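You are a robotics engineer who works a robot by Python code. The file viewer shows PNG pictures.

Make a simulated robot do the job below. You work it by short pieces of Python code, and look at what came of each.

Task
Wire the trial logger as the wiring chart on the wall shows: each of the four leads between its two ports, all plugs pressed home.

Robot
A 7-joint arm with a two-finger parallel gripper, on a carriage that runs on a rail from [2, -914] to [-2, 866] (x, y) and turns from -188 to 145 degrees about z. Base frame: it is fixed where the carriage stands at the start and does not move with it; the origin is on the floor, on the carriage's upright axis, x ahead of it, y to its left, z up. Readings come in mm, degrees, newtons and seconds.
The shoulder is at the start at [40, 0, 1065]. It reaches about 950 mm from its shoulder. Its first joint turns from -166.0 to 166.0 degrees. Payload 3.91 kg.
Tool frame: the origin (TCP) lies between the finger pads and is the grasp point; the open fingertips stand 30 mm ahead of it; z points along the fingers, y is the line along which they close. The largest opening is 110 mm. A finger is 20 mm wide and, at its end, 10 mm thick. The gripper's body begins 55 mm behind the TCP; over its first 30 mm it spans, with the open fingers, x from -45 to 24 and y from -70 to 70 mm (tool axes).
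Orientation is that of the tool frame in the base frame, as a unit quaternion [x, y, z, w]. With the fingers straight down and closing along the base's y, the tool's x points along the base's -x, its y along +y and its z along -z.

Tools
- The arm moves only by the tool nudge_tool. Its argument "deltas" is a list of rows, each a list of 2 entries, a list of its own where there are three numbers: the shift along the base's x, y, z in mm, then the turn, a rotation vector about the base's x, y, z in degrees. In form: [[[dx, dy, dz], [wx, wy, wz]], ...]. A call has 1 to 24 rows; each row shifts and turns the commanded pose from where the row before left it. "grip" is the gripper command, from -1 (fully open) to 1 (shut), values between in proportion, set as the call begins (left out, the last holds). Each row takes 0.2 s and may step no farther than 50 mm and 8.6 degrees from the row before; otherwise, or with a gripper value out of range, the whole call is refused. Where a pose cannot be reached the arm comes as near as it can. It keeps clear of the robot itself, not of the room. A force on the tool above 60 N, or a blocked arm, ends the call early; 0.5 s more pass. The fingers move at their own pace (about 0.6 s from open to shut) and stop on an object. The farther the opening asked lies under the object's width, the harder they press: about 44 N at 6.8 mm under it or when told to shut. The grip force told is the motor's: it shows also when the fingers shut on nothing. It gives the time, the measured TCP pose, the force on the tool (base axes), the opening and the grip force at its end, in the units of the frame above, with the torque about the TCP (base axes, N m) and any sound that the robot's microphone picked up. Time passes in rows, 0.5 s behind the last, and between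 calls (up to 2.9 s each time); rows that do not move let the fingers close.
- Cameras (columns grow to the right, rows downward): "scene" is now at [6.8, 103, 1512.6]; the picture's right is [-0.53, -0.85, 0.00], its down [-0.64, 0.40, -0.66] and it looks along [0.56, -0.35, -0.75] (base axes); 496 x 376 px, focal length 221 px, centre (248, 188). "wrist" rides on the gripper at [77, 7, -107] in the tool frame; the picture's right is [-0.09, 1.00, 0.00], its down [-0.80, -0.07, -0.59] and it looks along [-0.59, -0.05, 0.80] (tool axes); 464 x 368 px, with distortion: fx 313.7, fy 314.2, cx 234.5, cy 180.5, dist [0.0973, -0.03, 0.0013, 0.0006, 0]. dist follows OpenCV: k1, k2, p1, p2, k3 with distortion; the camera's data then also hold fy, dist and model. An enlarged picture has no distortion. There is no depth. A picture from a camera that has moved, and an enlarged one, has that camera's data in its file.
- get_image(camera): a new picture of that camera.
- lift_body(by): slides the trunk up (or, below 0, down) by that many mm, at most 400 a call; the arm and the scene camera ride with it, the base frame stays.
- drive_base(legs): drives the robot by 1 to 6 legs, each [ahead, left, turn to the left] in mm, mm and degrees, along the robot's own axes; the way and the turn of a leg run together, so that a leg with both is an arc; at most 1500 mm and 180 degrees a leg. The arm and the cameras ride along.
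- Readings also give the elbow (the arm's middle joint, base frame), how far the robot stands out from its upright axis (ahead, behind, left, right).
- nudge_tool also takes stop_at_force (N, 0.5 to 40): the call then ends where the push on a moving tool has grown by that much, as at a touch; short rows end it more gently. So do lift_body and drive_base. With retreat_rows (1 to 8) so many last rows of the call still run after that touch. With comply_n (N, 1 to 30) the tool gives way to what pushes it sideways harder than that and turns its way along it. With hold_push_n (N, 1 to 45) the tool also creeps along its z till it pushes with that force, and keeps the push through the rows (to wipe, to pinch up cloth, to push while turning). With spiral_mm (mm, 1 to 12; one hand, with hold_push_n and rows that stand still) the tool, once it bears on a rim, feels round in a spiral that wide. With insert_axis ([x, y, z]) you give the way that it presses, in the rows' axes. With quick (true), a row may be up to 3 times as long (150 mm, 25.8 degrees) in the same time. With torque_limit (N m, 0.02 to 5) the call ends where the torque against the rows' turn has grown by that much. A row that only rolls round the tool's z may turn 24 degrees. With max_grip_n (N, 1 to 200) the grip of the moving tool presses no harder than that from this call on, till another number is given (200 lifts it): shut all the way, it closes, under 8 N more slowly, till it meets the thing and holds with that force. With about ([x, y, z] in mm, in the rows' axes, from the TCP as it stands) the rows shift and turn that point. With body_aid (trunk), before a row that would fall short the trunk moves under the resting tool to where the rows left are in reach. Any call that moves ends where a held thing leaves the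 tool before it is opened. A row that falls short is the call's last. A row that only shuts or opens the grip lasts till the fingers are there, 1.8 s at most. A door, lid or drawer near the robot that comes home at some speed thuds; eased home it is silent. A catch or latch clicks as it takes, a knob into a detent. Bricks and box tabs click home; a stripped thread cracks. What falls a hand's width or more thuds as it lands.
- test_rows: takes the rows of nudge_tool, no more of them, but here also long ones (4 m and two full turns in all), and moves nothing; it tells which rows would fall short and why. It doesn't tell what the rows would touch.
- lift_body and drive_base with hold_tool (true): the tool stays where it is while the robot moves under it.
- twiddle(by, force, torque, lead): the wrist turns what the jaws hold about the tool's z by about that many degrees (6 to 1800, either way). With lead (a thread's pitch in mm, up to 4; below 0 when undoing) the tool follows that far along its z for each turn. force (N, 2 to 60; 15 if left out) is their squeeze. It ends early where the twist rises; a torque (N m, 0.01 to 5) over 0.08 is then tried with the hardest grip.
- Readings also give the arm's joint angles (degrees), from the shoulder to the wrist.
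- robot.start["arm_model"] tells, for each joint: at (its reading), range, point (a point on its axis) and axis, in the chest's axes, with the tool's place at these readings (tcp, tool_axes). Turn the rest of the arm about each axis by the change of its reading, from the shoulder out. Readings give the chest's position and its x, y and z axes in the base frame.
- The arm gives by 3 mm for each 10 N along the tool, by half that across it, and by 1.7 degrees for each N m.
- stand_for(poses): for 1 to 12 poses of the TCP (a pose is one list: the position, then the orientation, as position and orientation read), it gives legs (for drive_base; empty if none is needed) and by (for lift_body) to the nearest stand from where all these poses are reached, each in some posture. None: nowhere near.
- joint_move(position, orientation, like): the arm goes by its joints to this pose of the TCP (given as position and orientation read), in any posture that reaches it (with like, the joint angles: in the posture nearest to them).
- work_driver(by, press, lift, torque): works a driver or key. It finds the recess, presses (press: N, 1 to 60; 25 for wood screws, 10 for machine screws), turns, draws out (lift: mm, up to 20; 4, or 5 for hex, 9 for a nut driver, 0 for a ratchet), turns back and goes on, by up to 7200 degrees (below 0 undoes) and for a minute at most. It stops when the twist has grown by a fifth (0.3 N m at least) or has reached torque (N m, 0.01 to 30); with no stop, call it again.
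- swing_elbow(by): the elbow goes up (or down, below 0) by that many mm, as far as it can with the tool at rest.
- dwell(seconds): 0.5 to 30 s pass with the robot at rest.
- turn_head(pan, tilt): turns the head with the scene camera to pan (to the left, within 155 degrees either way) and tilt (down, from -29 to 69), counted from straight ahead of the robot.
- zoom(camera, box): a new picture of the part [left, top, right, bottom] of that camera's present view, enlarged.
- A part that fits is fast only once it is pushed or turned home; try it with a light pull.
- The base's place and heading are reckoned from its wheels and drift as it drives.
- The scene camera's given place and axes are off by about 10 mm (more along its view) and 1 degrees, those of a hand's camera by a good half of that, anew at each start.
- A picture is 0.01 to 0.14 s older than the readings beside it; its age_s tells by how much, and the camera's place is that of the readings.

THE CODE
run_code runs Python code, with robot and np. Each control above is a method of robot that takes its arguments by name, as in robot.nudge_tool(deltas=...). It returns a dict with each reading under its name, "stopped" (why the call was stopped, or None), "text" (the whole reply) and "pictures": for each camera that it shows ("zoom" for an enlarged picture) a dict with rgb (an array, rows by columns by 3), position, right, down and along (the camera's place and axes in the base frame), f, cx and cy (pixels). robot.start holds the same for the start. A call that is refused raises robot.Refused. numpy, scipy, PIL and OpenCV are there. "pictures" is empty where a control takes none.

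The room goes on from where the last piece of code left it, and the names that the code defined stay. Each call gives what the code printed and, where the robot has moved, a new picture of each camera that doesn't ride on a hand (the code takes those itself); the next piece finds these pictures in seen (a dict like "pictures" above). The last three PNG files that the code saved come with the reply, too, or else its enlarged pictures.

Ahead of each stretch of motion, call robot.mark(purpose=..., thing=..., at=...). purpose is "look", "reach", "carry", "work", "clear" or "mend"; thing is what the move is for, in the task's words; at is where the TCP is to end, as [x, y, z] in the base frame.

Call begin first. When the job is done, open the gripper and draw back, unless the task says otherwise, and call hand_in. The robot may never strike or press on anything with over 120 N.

Request:
begin()

```text
The code runs in /workdir/runs/start0.
clock: 0.0
position: [203.9, -393.0, 1199.5]
orientation: [0.0, 1.0, 0.001, 0.0]
wrist_force: [-0.2, -0.3, -0.4]
ft_torque: [-0.01, 0.01, -0.01]
opening: 109.7
gripper_force: 0.1
joint angles: [58.9, 4.2, -8.9, 97.7, 0.7, 78.1, -68.0]
elbow: [68.7, -57.8, 1441.1]
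trunk travel left (down, up): [-510.0, 80.0]
robot x, y, heading: [-0.6, -0.4, -0.3]
stands out: [255.0, 209.0, 1077.0, 1124.0]
chest position: [0.5, 0.2, 1066.1]
chest axes: [[1.0, 0.0, 0.0], [0.0, 1.0, 0.0], [0.0, 0.0, 1.0]]
head pan, tilt: [-32.3, 48.9]
at 0 s; pictures: scene
```

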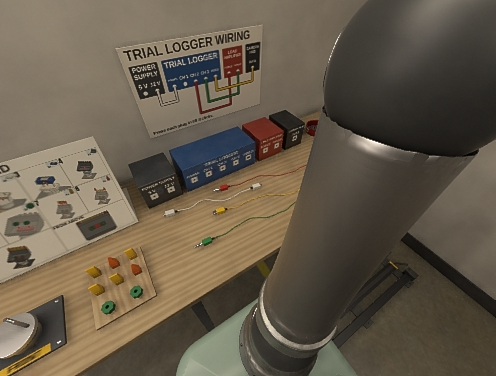

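```python
from PIL import Image
import json
print(robot.start.keys())
print(robot.start['arm_model'])
def save(p,name,scale=1):
    im=Image.fromarray(np.asarray(p['rgb']).astype(np.uint8))
    if scale!=1: im=im.resize((int(im.width*scale),int(im.height*scale)),Image.LANCZOS)
    im.save(name)
def meta(p): return {k:v for k,v in p.items() if k!='rgb'}
z1=robot.zoom(camera='scene',box=[110,15,280,145])['pictures']['zoom']; save(z1,'a.png',2); print(meta(z1), z1['rgb'].shape)
z2=robot.zoom(camera='scene',box=[120,100,330,260])['pictures']['zoom']; save(z2,'b.png',2)
w=robot.get_image(camera='wrist'); print(w['text']); w0=w['pictures']['wrist']; save(w0,'c.png',2); print(meta(w0))
```

```text
dict_keys(['stopped', 'text', 'clock', 'position', 'orientation', 'wrist_force', 'ft_torque', 'opening', 'gripper_force', 'joint angles', 'elbow', 'trunk travel left (down, up)', 'robot x, y, heading', 'stands out', 'chest position', 'chest axes', 'head pan, tilt', 'pictures', 'arm_model'])
{'at': [58.94, 4.24, -8.92, 97.68, 0.67, 78.13, -67.98], 'range': [[-164.0, 164.0], [-84.0, 118.0], [-147.0, 147.0], [2.0, 147.0], [-164.0, 164.0], [-115.0, 115.0], [-172.0, 172.0]], 'point': [[40.0, 0.0, -160.0], [40.0, 0.0, 0.0], [44.3, -7.2, 113.7], [68.7, -59.0, 376.2], [114.3, -170.6, 389.5], [204.1, -392.6, 339.1], [204.1, -392.6, 269.1]], 'axis': [[0.0, 0.0, -1.0], [0.8566, 0.5159, 0.0], [0.0382, -0.0633, 0.9973], [0.9261, 0.3772, -0.0115], [0.3669, -0.9072, -0.2057], [0.927, 0.3749, 0.0], [0.0, 0.0, -1.0]], 'slides': [False, False, False, False, False, False, False], 'tcp': [204.1, -392.6, 134.1], 'tool_axes': [[-1.0, 0.0001, 0.0], [0.0001, 1.0, 0.0], [0.0, 0.0, -1.0]]}
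{'position': array([   6.8,  103. , 1512.6]), 'right': array([-0.5341, -0.8454,  0.    ]), 'down': array([-0.6375,  0.4028, -0.6568]), 'along': array([ 0.5553, -0.3508, -0.754 ]), 'f': 639.0, 'cx': 401.3, 'cy': 500.4, 'age_s': 0.106} (376, 496, 3)
taken
{'position': array([ 125.2, -386.6, 1306.9]), 'right': array([ 8.770e-02,  9.961e-01, -5.000e-04]), 'down': array([ 0.8004, -0.0702,  0.5953]), 'along': array([ 0.593 , -0.0526, -0.8035]), 'f': 313.7, 'cx': 234.5, 'cy': 180.5, 'fy': 314.2, 'dist': array([ 0.0973, -0.03  ,  0.0013,  0.0006,  0.    ]), 'model': 'radial', 'age_s': 0.099}
at 0 s; pictures: a.png, b.png, c.png
```

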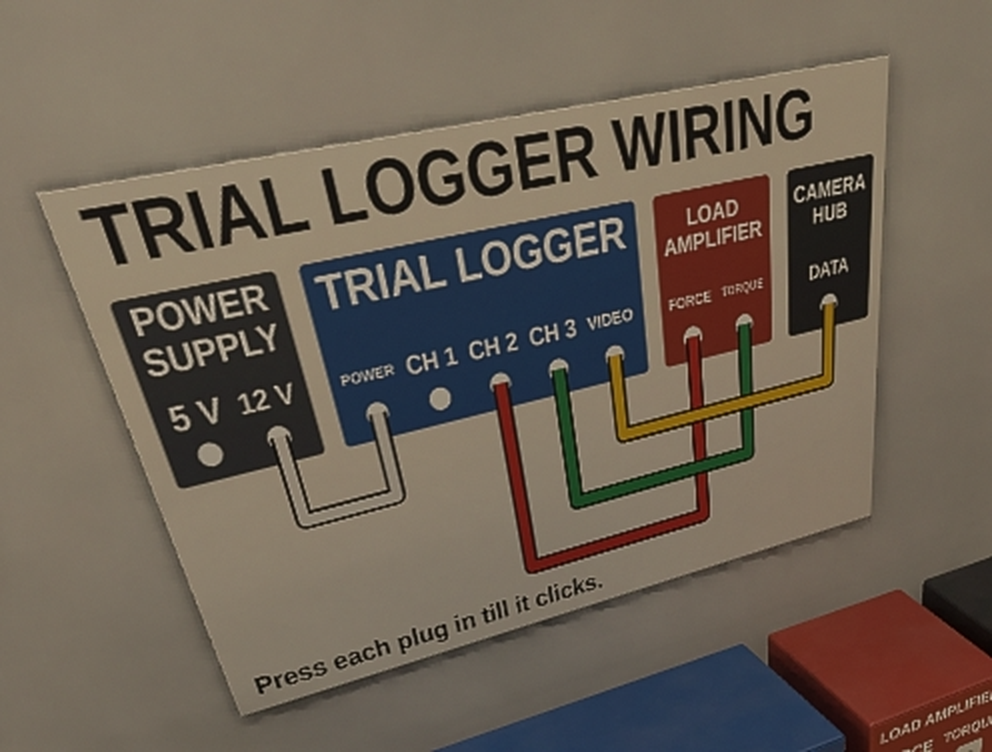

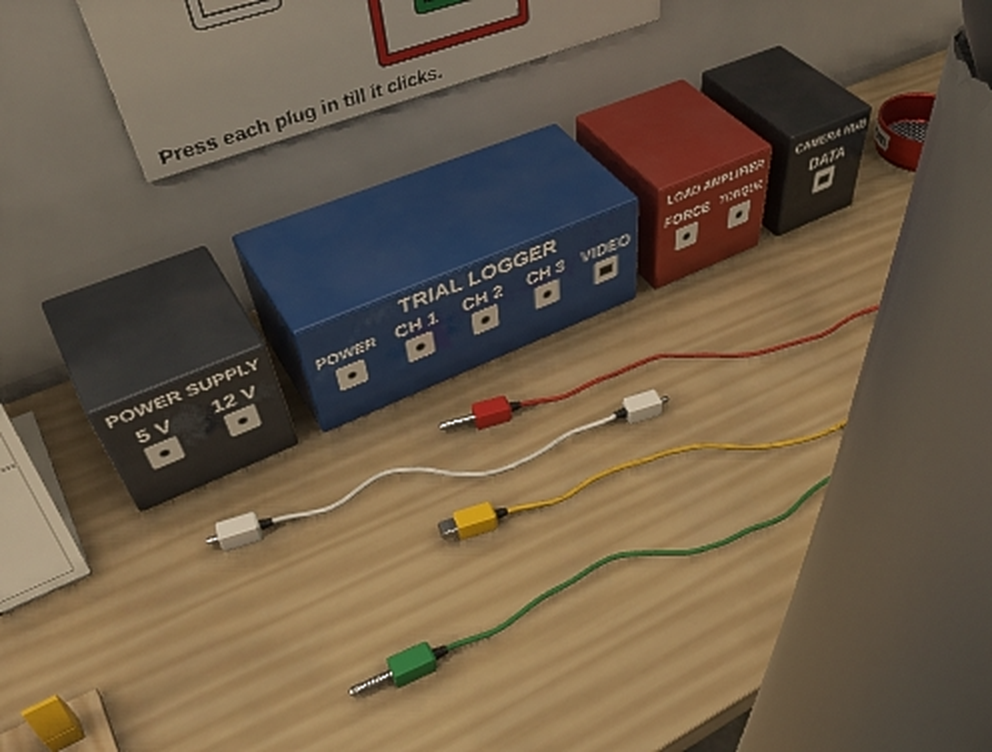

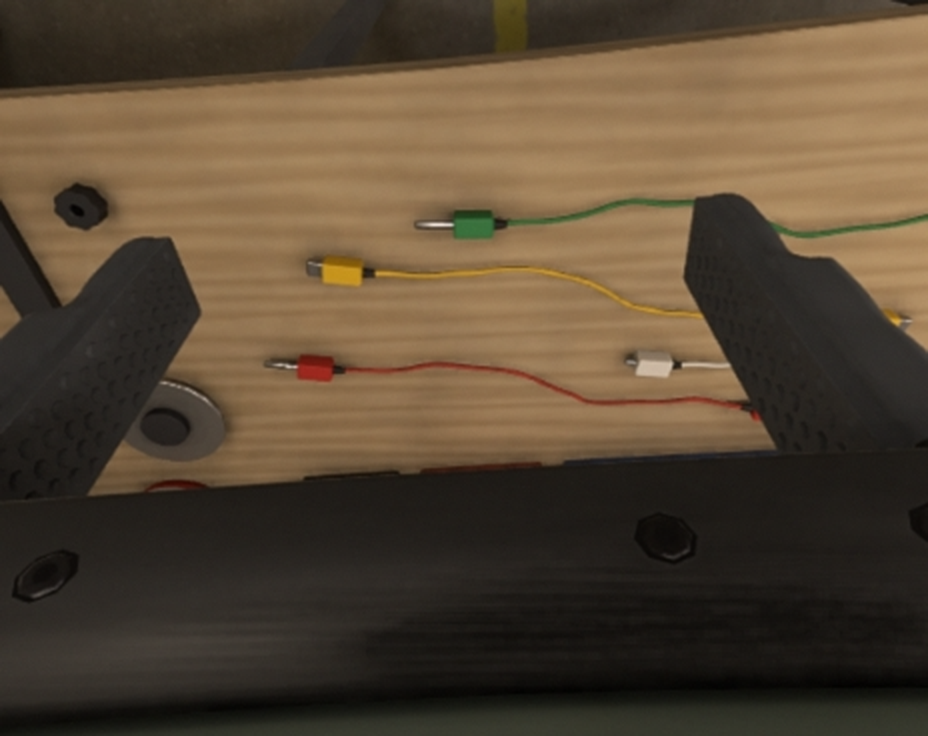

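```python
import cv2
from scipy.spatial.transform import Rotation as R
np.set_printoptions(precision=2,suppress=True,linewidth=160)
def zoom(cam,box,name=None,scale=2):
    p=robot.zoom(camera=cam,box=box)['pictures']['zoom']
    if name: save(p,name,scale)
    return p
def ray(p,u,v):
    if 'dist' in p and p['dist'] is not None:
        K=np.array([[p['f'],0,p['cx']],[0,p.get('fy',p['f']),p['cy']],[0,0,1.]])
        x,y=cv2.undistortPoints(np.array([[[u,v]]],float),K,np.array(p['dist'],float))[0,0]
    else:
        x,y=(u-p['cx'])/p['f'],(v-p['cy'])/p.get('fy',p['f'])
    d=x*np.array(p['right'])+y*np.array(p['down'])+np.array(p['along'])
    return np.array(p['position'],float),d/np.linalg.norm(d)
def proj(p,X):
    d=np.array(X,float)-p['position']
    x,y,z=d@p['right'],d@p['down'],d@p['along']
    x/=z;y/=z
    if 'dist' in p and p['dist'] is not None:
        k1,k2,p1,p2,k3=p['dist'];r2=x*x+y*y;s=1+k1*r2+k2*r2*r2+k3*r2**3
        x,y=x*s+2*p1*x*y+p2*(r2+2*x*x),y*s+p1*(r2+2*y*y)+2*p2*x*y
    return np.array([p['f']*x+p['cx'],p.get('fy',p['f'])*y+p['cy']])
def tri(rays):
    A=np.zeros((3,3));b=np.zeros(3)
    for o,d in rays:
        M=np.eye(3)-np.outer(d,d);A+=M;b+=M@o
    X=np.linalg.solve(A,b)
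    return X,[float(np.linalg.norm(np.cross(X-o,d))) for o,d in rays]
def onplane(r,ax,val):
    o,d=r;return o+d*(val-o[ax])/d[ax]
for nm,a,b in [('white R',(643,406),(654,364)),('red L',(492,412),(765,412))]:
    print(nm,tri([ray(z2,a[0]/2,a[1]/2),ray(w0,b[0]/2,b[1]/2)]))
print('yellow tip',tri([ray(z2,441/2,531/2),ray(w0,910/2,321/2)]))
s1=zoom('scene',[130,160,212,222],'a.png')
s2=zoom('scene',[180,135,262,197],'b.png')
s3=zoom('scene',[235,105,317,167],'c.png')
```

```text
white R (array([ 494.5 , -245.67,  833.77]), [1.3000856548040496, 1.300085654804029])
red L (array([ 564.27, -133.03,  829.63]), [0.4400026215501922, 0.44000262154994724])
yellow tip (array([464.88, -36.9 , 838.34]), [2.9987254831993106, 2.9987254831992605])
at 0 s; pictures: a.png, b.png, c.png
```

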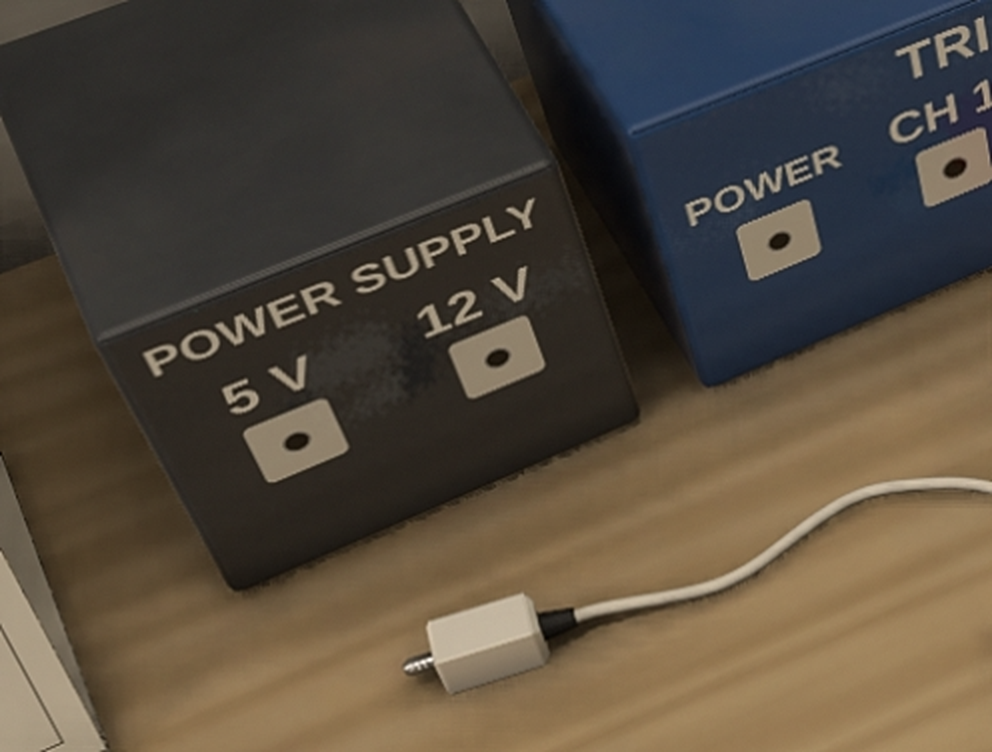

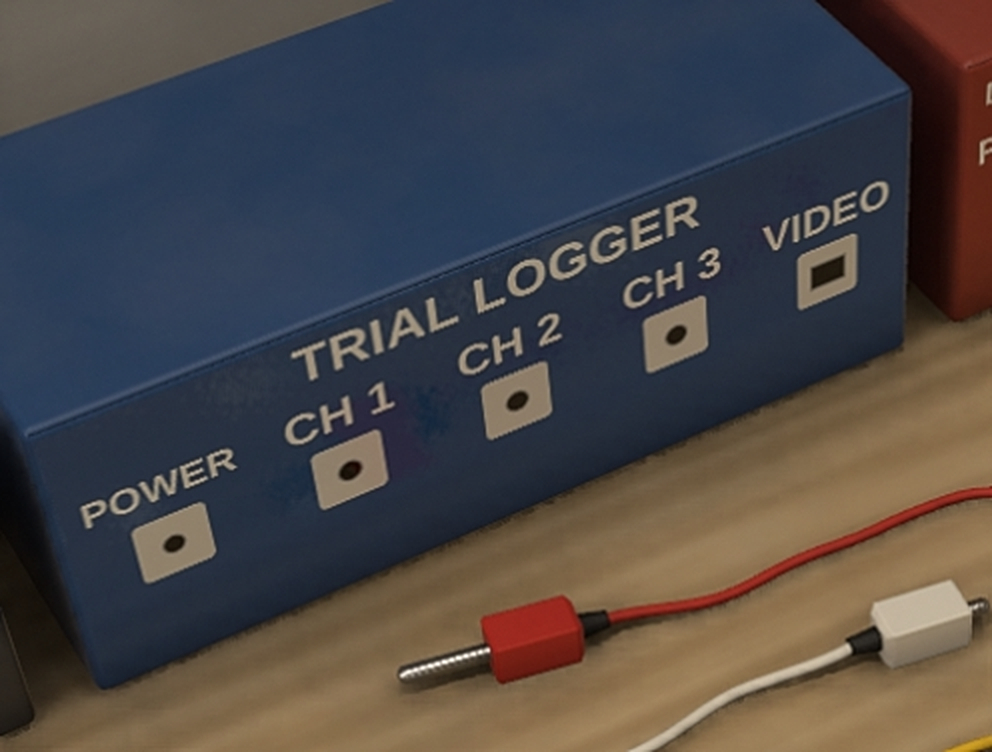

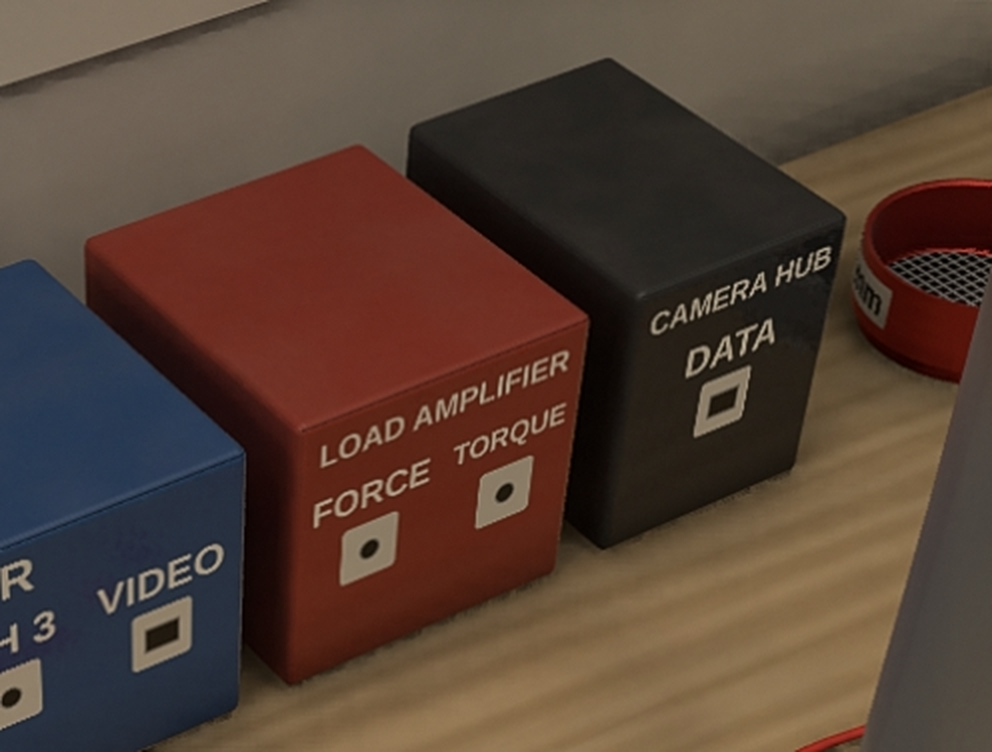

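```python
ZT=825
def P(p,u,v,ax,val,s=2): return onplane(ray(p,u/s,v/s),ax,val)
for nm,p,u,v in [('PS bl',s1,235,590),('PS br',s1,638,417),('TL bl',s1,706,386),('TL bl',s2,104,688),('TL br',s2,903,346),('LA bl',s3,292,684),('LA br',s3,554,571),('CH bl',s3,604,548),('CH br',s3,793,467)]:
    print(nm,P(p,u,v,2,ZT))
for nm,p,u,v in [('5V',s1,297,441),('12V',s1,497,358),('POWER',s1,779,241),('CH1',s2,349,470),('CH2',s2,517,401),('CH3',s2,676,335),('VIDEO',s2,827,272),('FORCE',s3,369,548),('TORQUE',s3,504,492),('DATA',s3,722,402),('PS top',s1,100,340),('PS top',s1,552,162),('TL top',s2,27,436),('TL top',s2,908,92),('LA top',s3,301,431),('CH top',s3,640,297)]:
    print(nm,P(p,u,v,0,630))
for nm,p,u,v in [('white L',z2,238,530),('tip',z2,206,541),('boot',z2,272,522),('white R',z2,643,406),('red L',z2,492,412),('tip',z2,440,426),('boot',z2,520,405),('yel L',z2,476,520),('tip',z2,441,531),('boot',z2,508,511),('green L',z2,412,664),('tip',z2,350,692),('boot',z2,446,651)]:
    print(nm,P(p,u,v,2,833))
for nm,p,u,v in [('green R',w0,474,224),('tip',w0,416,225),('boot',w0,507,223),('yel R',w0,342,271),('tip',w0,307,267),('boot',w0,375,273),('red R',w0,315,368),('tip',w0,265,364),('boot',w0,345,370),('white R',w0,654,364),('tip',w0,626,361),('boot',w0,682,365),('edge',w0,100,95),('edge',w0,800,30)]:
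    print(nm,P(p,u,v,2,833))
wz1=zoom('wrist',[120,90,280,210],'a.png')
wz2=zoom('wrist',[290,110,450,230],'b.png')
```

```text
PS bl [625.64 157.07 825.  ]
PS br [624.75  23.46 825.  ]
TL bl [625.33  -0.85 825.  ]
TL bl [624.96  -1.77 825.  ]
TL br [ 622.4  -321.81  825.  ]
LA bl [ 622.91 -346.98  825.  ]
LA br [ 622.36 -472.39  825.  ]
CH bl [ 622.95 -498.12  825.  ]
CH br [ 622.27 -596.97  825.  ]
5V [630.   121.16 871.47]
12V [630.    57.58 871.17]
POWER [630.   -38.22 870.71]
CH1 [ 630.   -101.68  870.75]
CH2 [ 630.   -165.64  870.14]
CH3 [ 630.   -229.25  869.84]
VIDEO [ 630.   -292.59  869.71]
FORCE [ 630.   -384.62  869.64]
TORQUE [ 630.   -447.92  869.34]
DATA [ 630.   -556.4   868.61]
PS top [630.   155.52 939.9 ]
PS top [630.    21.83 939.7 ]
TL top [630.    -3.3  938.49]
TL top [ 630.   -325.89  936.57]
LA top [ 630.   -350.48  936.86]
CH top [ 630.   -502.84  936.73]
white L [558.77  96.83 833.  ]
tip [562.07 121.57 833.  ]
boot [551.77  71.36 833.  ]
white R [ 496.65 -246.54  833.  ]
red L [ 560.95 -131.73  833.  ]
tip [570.7  -86.39 833.  ]
boot [ 555.06 -156.28  833.  ]
yel L [466.81 -66.76 833.  ]
tip [472.17 -38.45 833.  ]
boot [460.91 -92.56 833.  ]
green L [379.55  30.61 833.  ]
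tip [383.2  76.8 833. ]
boot [375.8    5.35 833.  ]
green R [ 338.49 -401.57  833.  ]
tip [ 335.31 -448.28  833.  ]
boot [ 340.01 -375.03  833.  ]
yel R [ 371.27 -516.36  833.  ]
tip [ 365.18 -544.68  833.  ]
boot [ 375.46 -488.99  833.  ]
red R [ 470.38 -562.99  833.  ]
tip [ 461.67 -607.89  833.  ]
boot [ 475.2  -535.52  833.  ]
white R [ 493.45 -245.61  833.  ]
tip [ 487.69 -271.56  833.  ]
boot [ 496.83 -219.91  833.  ]
edge [ 223.31 -653.09  833.  ]
edge [ 224.68 -177.65  833.  ]
at 0 s; pictures: a.png, b.png
```

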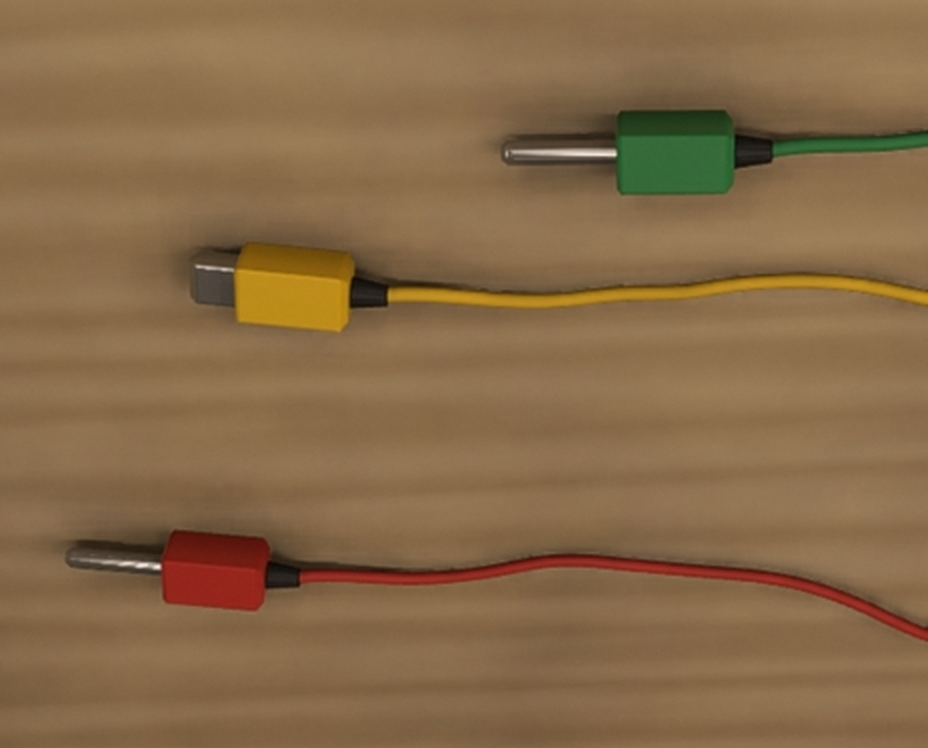

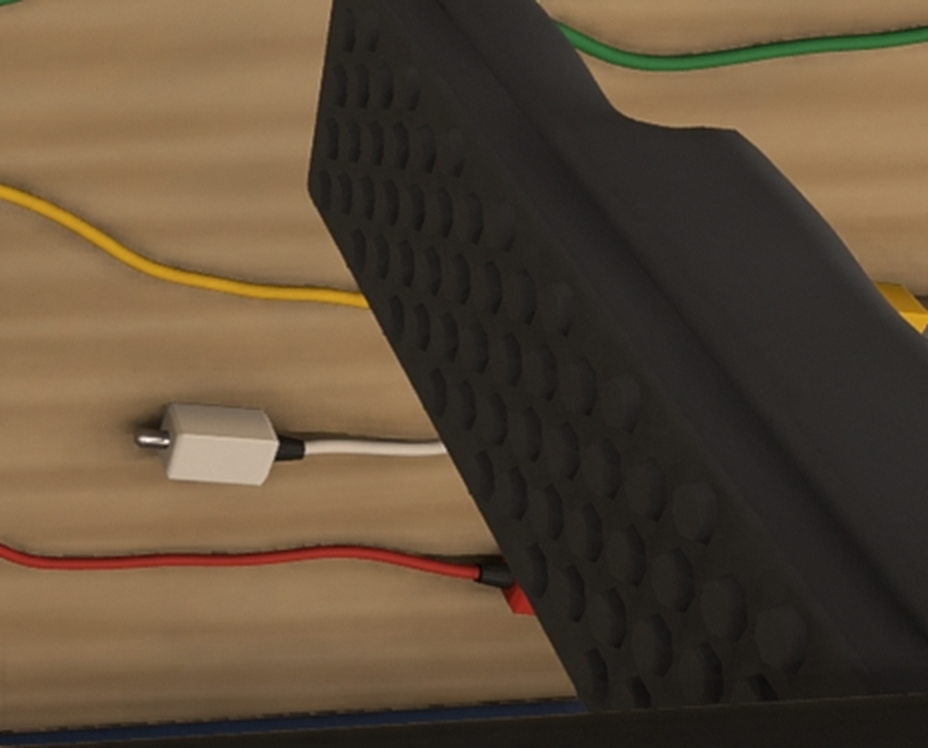

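```python
from scipy.spatial.transform import Slerp
def ori(psi,a=25,roll=0):
    ps,ar=np.radians(psi),np.radians(a)
    h=np.array([np.cos(ps),np.sin(ps),0]);up=np.array([0,0,1.])
    z=h*np.sin(ar)-up*np.cos(ar);x=-h*np.cos(ar)-up*np.sin(ar);y=np.cross(z,x)
    return R.from_rotvec(h*np.radians(roll))*R.from_matrix(np.c_[x,y,z])
def G(o): return 1-2*o/110
state={'r':robot.start}
def cur():
    r=state['r'];return np.array(r['position'],float),R.from_quat(r['orientation'])
def plan(wps,vmax=42,wmax=7.5,start=None,smooth=True,nmin=1):
    p0,r0=start or cur()
    ps=[p0]+[np.array(w[0],float) for w in wps];rs=[r0]+[w[1] for w in wps]
    L=[max(np.linalg.norm(ps[i+1]-ps[i])/vmax,np.degrees((rs[i+1]*rs[i].inv()).magnitude())/wmax,1e-3) for i in range(len(wps))]
    S=np.r_[0,np.cumsum(L)]
    n=max(nmin,int(np.ceil(S[-1]+(1.2 if smooth else 0))))
    w=np.ones(n)
    if smooth and n>=3: w[0]=0.5;w[-1]=0.35
    t=np.r_[0,np.cumsum(w)]/w.sum()*S[-1];t[-1]=S[-1]
    sl=Slerp(S,R.concatenate(rs));PP=np.array([np.interp(t,S,np.array(ps)[:,k]) for k in range(3)]).T;RR=sl(np.clip(t,0,S[-1]))
    return [[(PP[i+1]-PP[i]).tolist(),np.degrees((RR[i+1]*RR[i].inv()).as_rotvec()).tolist()] for i in range(n)]
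def show(r):
    print({k:r.get(k) for k in ['stopped','clock','position','wrist_force','ft_torque','opening','gripper_force','joint angles','elbow']})
    for l in r['text'].split('\n'):
        if not any(l.startswith(k) for k in ['clock','position','orientation','wrist_force','ft_torque','opening','gripper_force','joint','elbow','trunk','robot x','stands','chest','head']): print('  |',l)
def nudge(rows,**k):
    r=robot.nudge_tool(deltas=rows,**k);state['r']=r;show(r);return r
def go(wps,vmax=42,wmax=7.5,nmin=1,**k):
    rows=plan(wps,vmax,wmax,nmin=nmin);assert len(rows)<=24,len(rows)
    return nudge(rows,**k)
views={}
def wpic(name,file=None,scale=2):
    r=robot.get_image(camera='wrist');p=r['pictures']['wrist'];p['tcp'],p['rot']=cur();p['opening']=state['r']['opening'];views[name]=p
    if file: save(p,file,scale)
    return p
def wzoom(name,box,file=None,scale=2):
    p=zoom('wrist',box,file,scale);p['tcp'],p['rot']=cur();views[name]=p;return p
for n,p in [('w0',w0),('wz1',wz1),('wz2',wz2)]:
    p['tcp'],p['rot']=cur();views[n]=p
# finger tips in the start picture
wzoom('f0L',[50,105,130,169],'a.png');wzoom('f0R',[320,85,400,149],'b.png')
rows=plan([([502,-205,945],ori(-100))]);print(len(rows));print(robot.test_rows(deltas=rows)['text'])
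rows=plan([([502,-205,945],ori(-100)),([497,-235,857],ori(-100)),([500,-200,920],ori(-80)),([598,-38,899],ori(0)),([530,0,940],ori(0)),([555,85,857],ori(80)),([598,57,899],ori(0))],vmax=400,wmax=60);print(len(rows));print(robot.test_rows(deltas=rows)['text'])
```

```text
15
every row is in reach
8
every row is in reach
at 0 s; pictures: scene, a.png, b.png
```

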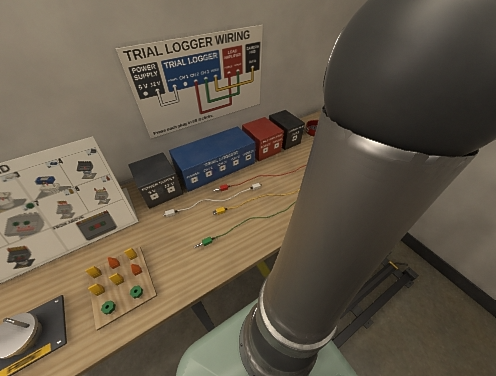

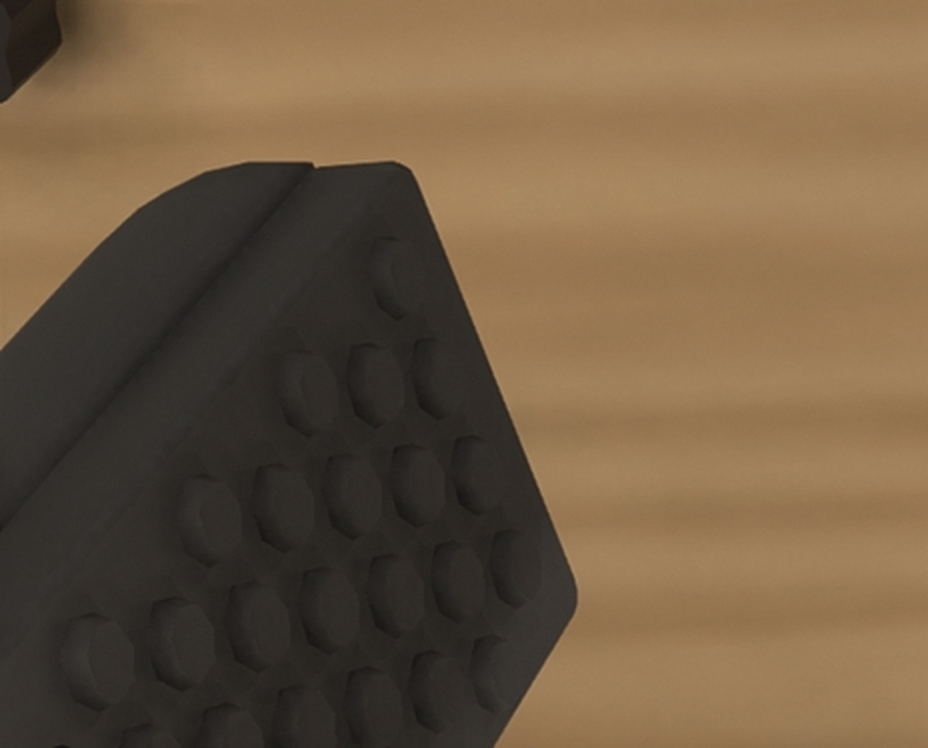

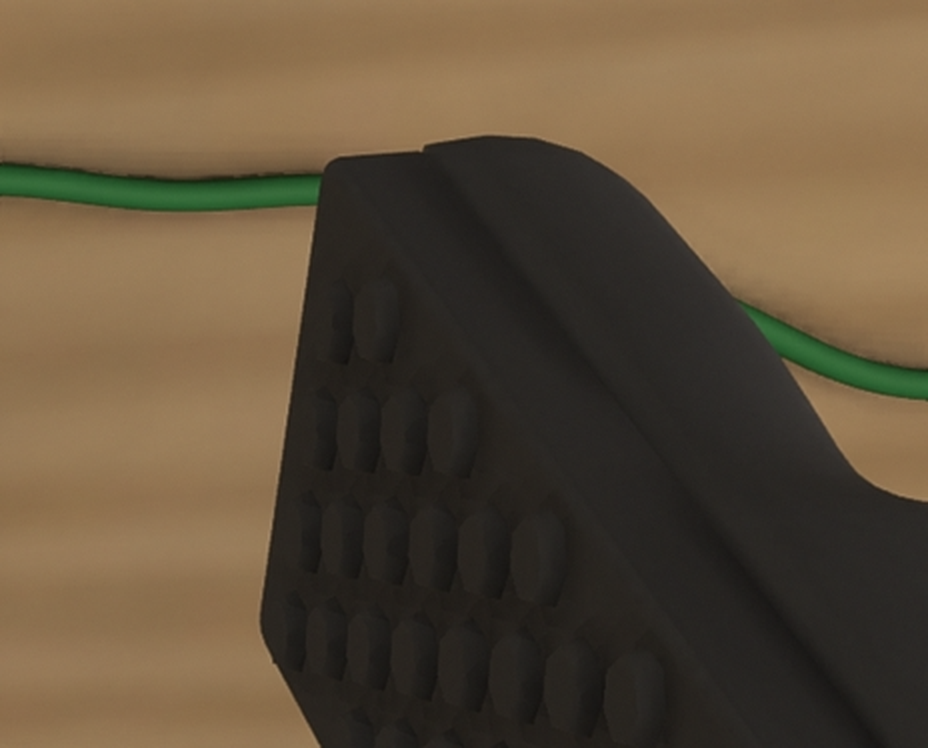

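```python
def ray_tool(p,u,v,s=2):
    o,d=ray(p,u/s,v/s);return p['rot'].inv().apply(o-p['tcp']),p['rot'].inv().apply(d)
for n,u,v,y in [('f0L',410,163,-55),('f0L',581,600,-55),('f0R',325,158,55),('f0R',258,635,55)]:
    rt=ray_tool(views[n],u,v);print(n,onplane(rt,1,y),onplane(rt,2,30))
robot.mark(purpose='reach',thing='white lead, right plug',at=[497,-235,857])
r=go([([500,-215,935],ori(-100))],grip=G(40))
p=wpic('w1','a.png')
```

```text
f0L [ 30.08 -55.     4.79] [ 19.15 -68.85  30.  ]
f0L [ 13.17 -55.     4.63] [ -1.67 -68.96  30.  ]
f0R [14.69 55.   39.08] [18.66 52.   30.  ]
f0R [-8.21 55.   39.87] [-2.38 51.76 30.  ]
{'stopped': None, 'clock': 3.4, 'position': [499.5, -214.5, 936.3], 'wrist_force': [1.1, 0.1, 0.1], 'ft_torque': [-0.01, 0.0, 0.02], 'opening': 39.8, 'gripper_force': 0.0, 'joint angles': [9.2, 31.5, -7.4, 108.2, -32.2, 42.8, 109.0], 'elbow': [266.8, -39.0, 1371.3]}
at 3 s; pictures: scene, a.png
```

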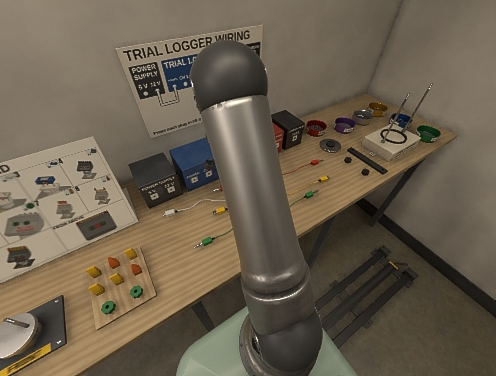

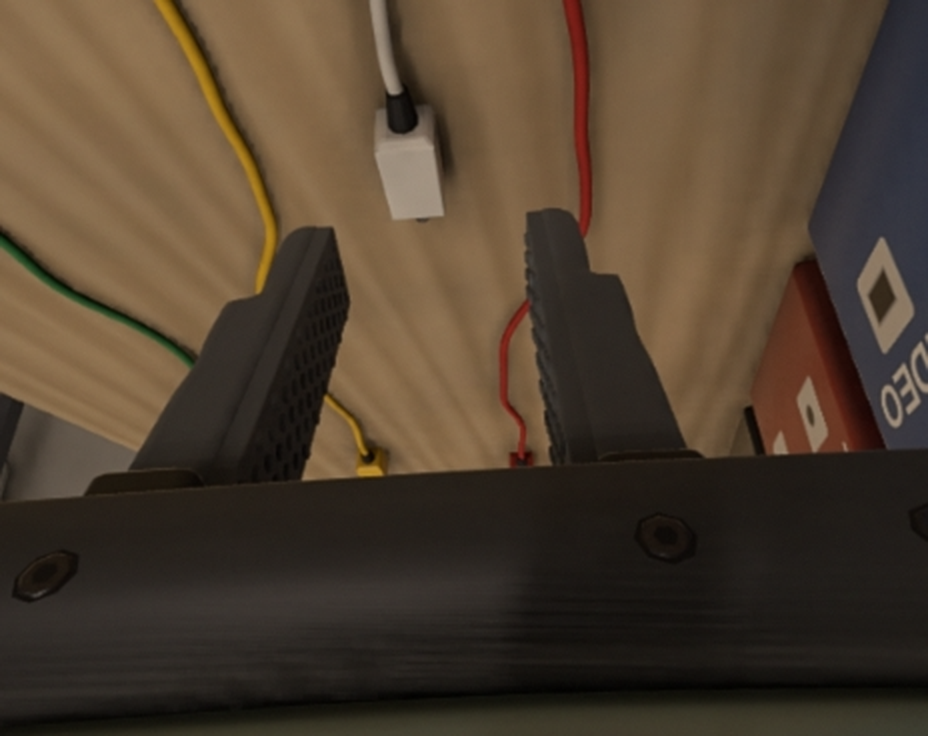

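```python
wzoom('w1a',[155,35,285,138],'a.png');wzoom('w1b',[354,110,464,230],'b.png')
views['s1']=s1;views['s2']=s2;views['s3']=s3;views['z2']=z2
views['s4']=zoom('scene',[280,140,362,202],'c.png')
print(views['w1a']['rgb'].shape,views['w1b']['rgb'].shape)
```

```text
(374, 464, 3) (374, 464, 3)
at 3 s; pictures: a.png, b.png, c.png
```

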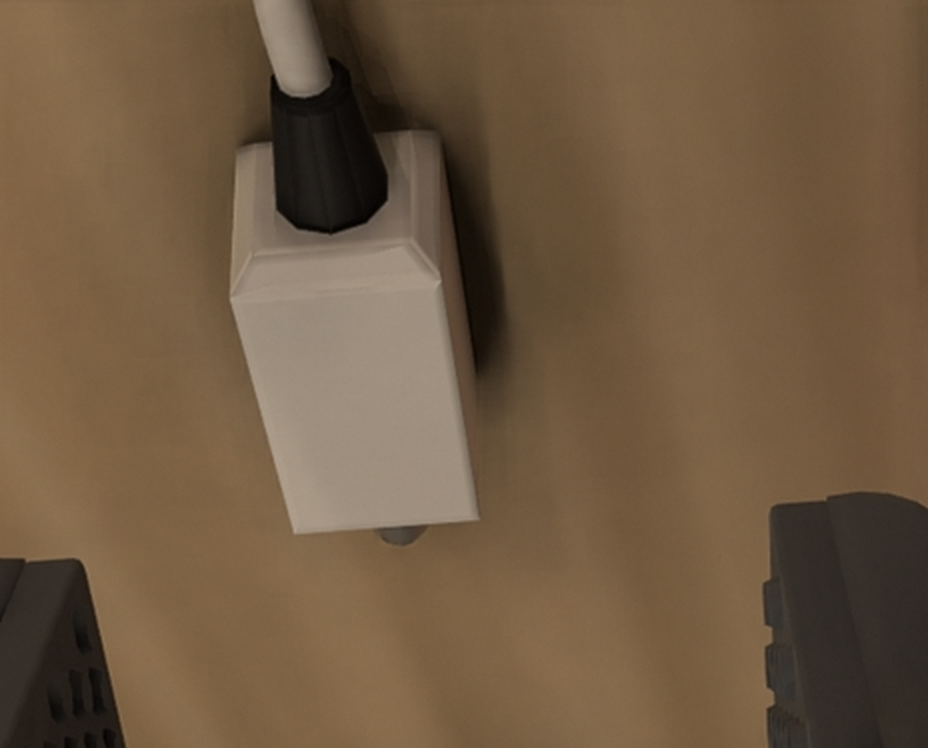

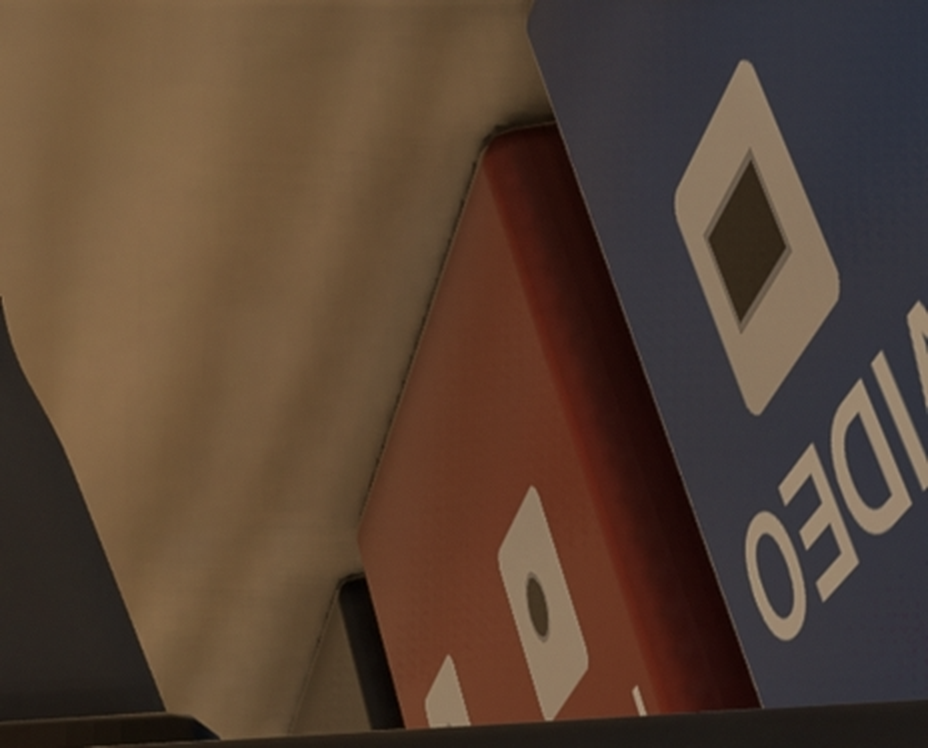

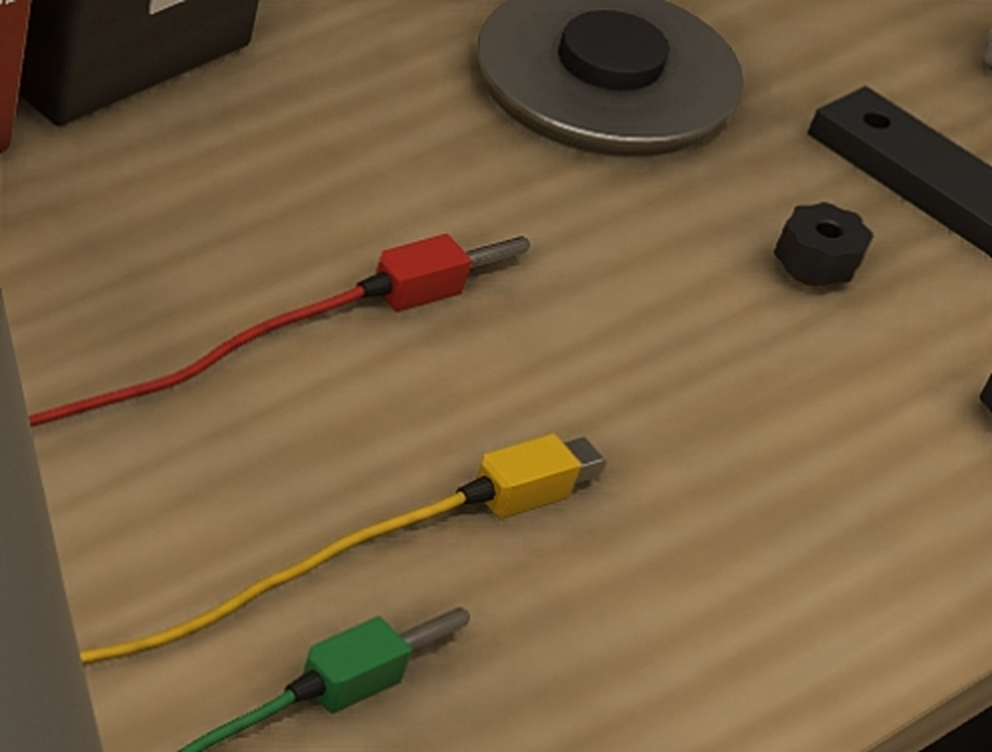

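```python
from scipy.optimize import least_squares
cal={'w':np.zeros(6),'s':np.zeros(6)}
def corr(p,c=None):
    c=c or cal
    k='w' if 'tcp' in p else 's'
    v=c[k];A=np.c_[p['right'],p['down'],p['along']]
    U,_,Vt=np.linalg.svd(A);A=U@Vt
    A2=A@R.from_rotvec(np.radians(v[3:])).as_matrix()
    q={kk:vv for kk,vv in p.items() if kk!='rgb'};q['position']=np.array(p['position'])+A@v[:3];q['right'],q['down'],q['along']=A2.T
    return q
obs=[]
def add(pt,*l):
    for v,u_,v_ in l: obs.append((pt,v,u_/2-0.25,v_/2-0.25))
add('wR_fl',('w1a',293,533),('wz2',177,433),('s2',972,615))
add('wR_fh',('w1a',480,520),('wz2',167,479),('s2',951,580))
add('wR_rl',('w1a',230,297),('wz2',277,437),('s2',891,639))
add('wR_rh',('w1a',441,283),('wz2',263,486),('s2',872,602))
add('b_wR',('w1a',304,80),('wz2',304,448),('s2',850,646))
add('VIDEO',('w1b',747,241),('s2',827,272),('s3',162,634))
add('FORCE',('w1b',538,608),('s3',369,548))
add('b_rR',('wz1',300,577),('s4',362,291));add('b_yR',('wz1',388,295),('s4',463,497));add('b_gR',('wz1',773,151),('s4',291,694))
add('t_rR',('wz1',67,556),('s4',529,243));add('t_gR',('wz1',502,152),('s4',469,615))
add('b_rL',('wz2',479,573),('s2',608,620))
add('POWER',('s1',779,241),('s2',174,544));add('12V',('s1',497,358));add('CH2',('s2',517,401));add('CH3',('s2',676,335));add('TORQUE',('s3',504,492));add('DATA',('s3',722,402))
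ports=['12V','POWER','CH2','CH3','VIDEO','FORCE','TORQUE','DATA']
# pad corners: view,u,v,xsign,ysign,opening
fobs=[('f0L',410,161,1,-1,109.7),('f0L',581,600,-1,-1,109.7),('f0R',325,156,1,1,109.7),('f0R',258,635,-1,1,109.7),('w1a',80,558,1,-1,39.8),('w1a',771,504,1,1,39.8)]
pts={}
def BA(verbose=True):
    names=sorted({o[0] for o in obs})
    for n in names:
        if n not in pts:
            rs=[ray(corr(views[v]),u,w) for nn,v,u,w in obs if nn==n]
            pts[n]=onplane(rs[0],0,623) if n in ports else onplane(rs[0],2,835)
    def unpack(x): return {'w':x[:6],'s':x[6:12]},x[12:15],x[15:20],{n:x[20+3*i:23+3*i] for i,n in enumerate(names)}
    def res(x,det=False):
        c,fg,g,Pn=unpack(x);out=[];D=[]
        cv={v:corr(views[v],c) for v in {o[1] for o in obs}|{f[0] for f in fobs}}
        for n,v,u,w in obs:
            q=cv[v];dist=np.linalg.norm(Pn[n]-q['position']);e=(proj(q,Pn[n])-[u,w])/q['f']*dist
            out+=list(e/(0.7 if 'tcp' in q else 1.0));D.append((n,v,e))
        for v,u,w,sx,sy,o in fobs:
            q=cv[v];X=q['tcp']+q['rot'].apply([sx*fg[0],sy*(o/2+fg[1]),fg[2]]);e=(proj(q,X)-[u/2-.25,w/2-.25])/q['f']*np.linalg.norm(X-q['position']);out+=list(e/0.4);D.append(('pad',v,e))
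        out+=list(c['w']/[6,6,10,.6,.6,.6])+list(c['s']/[10,10,16,1,1,1])+list((fg-[10,0.7,30])/[1,0.7,1.5])
        for n in names:
            if n[:2] in('b_','t_'): out.append((Pn[n][2]-g[0])/1.0)
            if n in ports: out+=[(Pn[n][2]-g[1])/0.5,(Pn[n][0]-g[2]-g[3]*Pn[n][1]/1000)/0.7]
        out+=[g[3]/10,g[4]]
        return D if det else np.array(out)
    x0=np.r_[cal['w'],cal['s'],10,.7,30,833,878,623,0,0,np.concatenate([pts[n] for n in names])]
    s=least_squares(res,x0,loss='soft_l1',f_scale=2)
    c,fg,g,Pn=unpack(s.x);cal.update(c);pts.update(Pn)
    sd=np.sqrt(np.diag(np.linalg.inv(s.jac.T@s.jac)))
    print('cal',cal,'\nsd',sd[:12],'\npad',fg,'g',g,'sd',sd[15:19],'cost',s.cost)
    if verbose:
        for i,n in enumerate(names): print(n,Pn[n],sd[20+3*i:23+3*i])
    print('big residuals',[(n,v,e.round(1)) for n,v,e in res(s.x,True) if np.abs(e).max()>1.0])
BA()
```

```text
cal {'w': array([ 7.59,  3.02, 15.58, -0.69,  0.34, -0.1 ]), 's': array([ 5.93,  1.78, 20.23,  0.82,  0.24,  0.21])} 
sd [0.59 1.03 1.65 0.15 0.19 0.16 5.48 6.05 4.44 0.38 0.35 0.19] 
pad [ 9.75  0.79 29.33] g [858.96 902.25 604.61   0.97   0.  ] sd [2.1  1.93 1.87 5.  ] cost 8.10318400013944
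12V [604.68  40.96 902.27] [2.09 2.33 2.  ]
CH2 [ 604.44 -168.61  902.25] [1.38 2.04 1.99]
CH3 [ 604.37 -228.44  902.24] [1.26 2.05 1.99]
DATA [ 604.06 -537.05  902.24] [1.58 2.83 1.99]
FORCE [ 604.26 -374.97  902.26] [0.99 2.35 1.92]
POWER [604.55 -48.87 902.24] [1.72 2.02 2.  ]
TORQUE [ 604.22 -434.71  902.27] [1.31 2.42 1.99]
VIDEO [ 604.34 -288.23  902.26] [0.99 1.99 1.92]
b_gR [ 342.78 -367.37  859.11] [1.03 1.31 2.21]
b_rL [ 541.11 -163.5   858.97] [1.33 1.66 2.25]
b_rR [ 469.3  -516.02  858.78] [1.48 1.77 2.28]
b_wR [ 488.88 -222.31  858.61] [0.72 1.4  2.  ]
b_yR [ 375.87 -472.94  858.97] [1.19 1.56 2.27]
t_gR [ 337.   -436.74  859.21] [1.09 1.44 2.27]
t_rR [ 455.42 -583.95  859.03] [1.6  2.05 2.34]
wR_fh [ 490.4  -262.79  865.91] [0.75 1.42 1.88]
wR_fl [ 474.48 -260.73  865.05] [0.8  1.39 1.84]
wR_rh [ 495.08 -235.37  866.83] [0.72 1.43 1.96]
wR_rl [ 479.04 -232.9   865.58] [0.79 1.41 1.93]
big residuals []
at 3 s; pictures: none, as the robot has not moved
```

```python
def hv(psi): return np.array([np.cos(np.radians(psi)),np.sin(np.radians(psi)),0])
def grasp_pose(front,psi,ztab,a=25,back=14,clear=1.5):
    r=ori(psi,a);tip=np.array([front[0],front[1],ztab+clear+10*np.sin(np.radians(a))])-back*hv(psi)
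    return tip-r.apply([0,0,30]),r
fr=(pts['wR_fh']+pts['wR_fl'])/2
gp,gr=grasp_pose(fr,-99.5,851);print(gp)
robot.mark(purpose='reach',thing='white lead, right plug',at=gp.tolist())
r=go([(gp+[0,2,22],gr),(gp+[0,0,4],gr)],vmax=18,stop_at_force=5)
wpic('w2','a.png');wzoom('w2a',[150,85,290,198],'b.png');wzoom('w2b',[354,60,464,200],'c.png')
```

```text
[ 486.84 -235.45  883.92]
{'stopped': None, 'clock': 6.0, 'position': [486.6, -235.2, 886.2], 'wrist_force': [-0.3, -0.7, 0.0], 'ft_torque': [0.01, 0.0, 0.0], 'opening': 39.8, 'gripper_force': 0.0, 'joint angles': [10.3, 36.2, -9.7, 110.4, -34.2, 34.9, 110.0], 'elbow': [290.2, -50.2, 1350.3]}
at 6 s; pictures: scene, a.png, b.png, c.png
```

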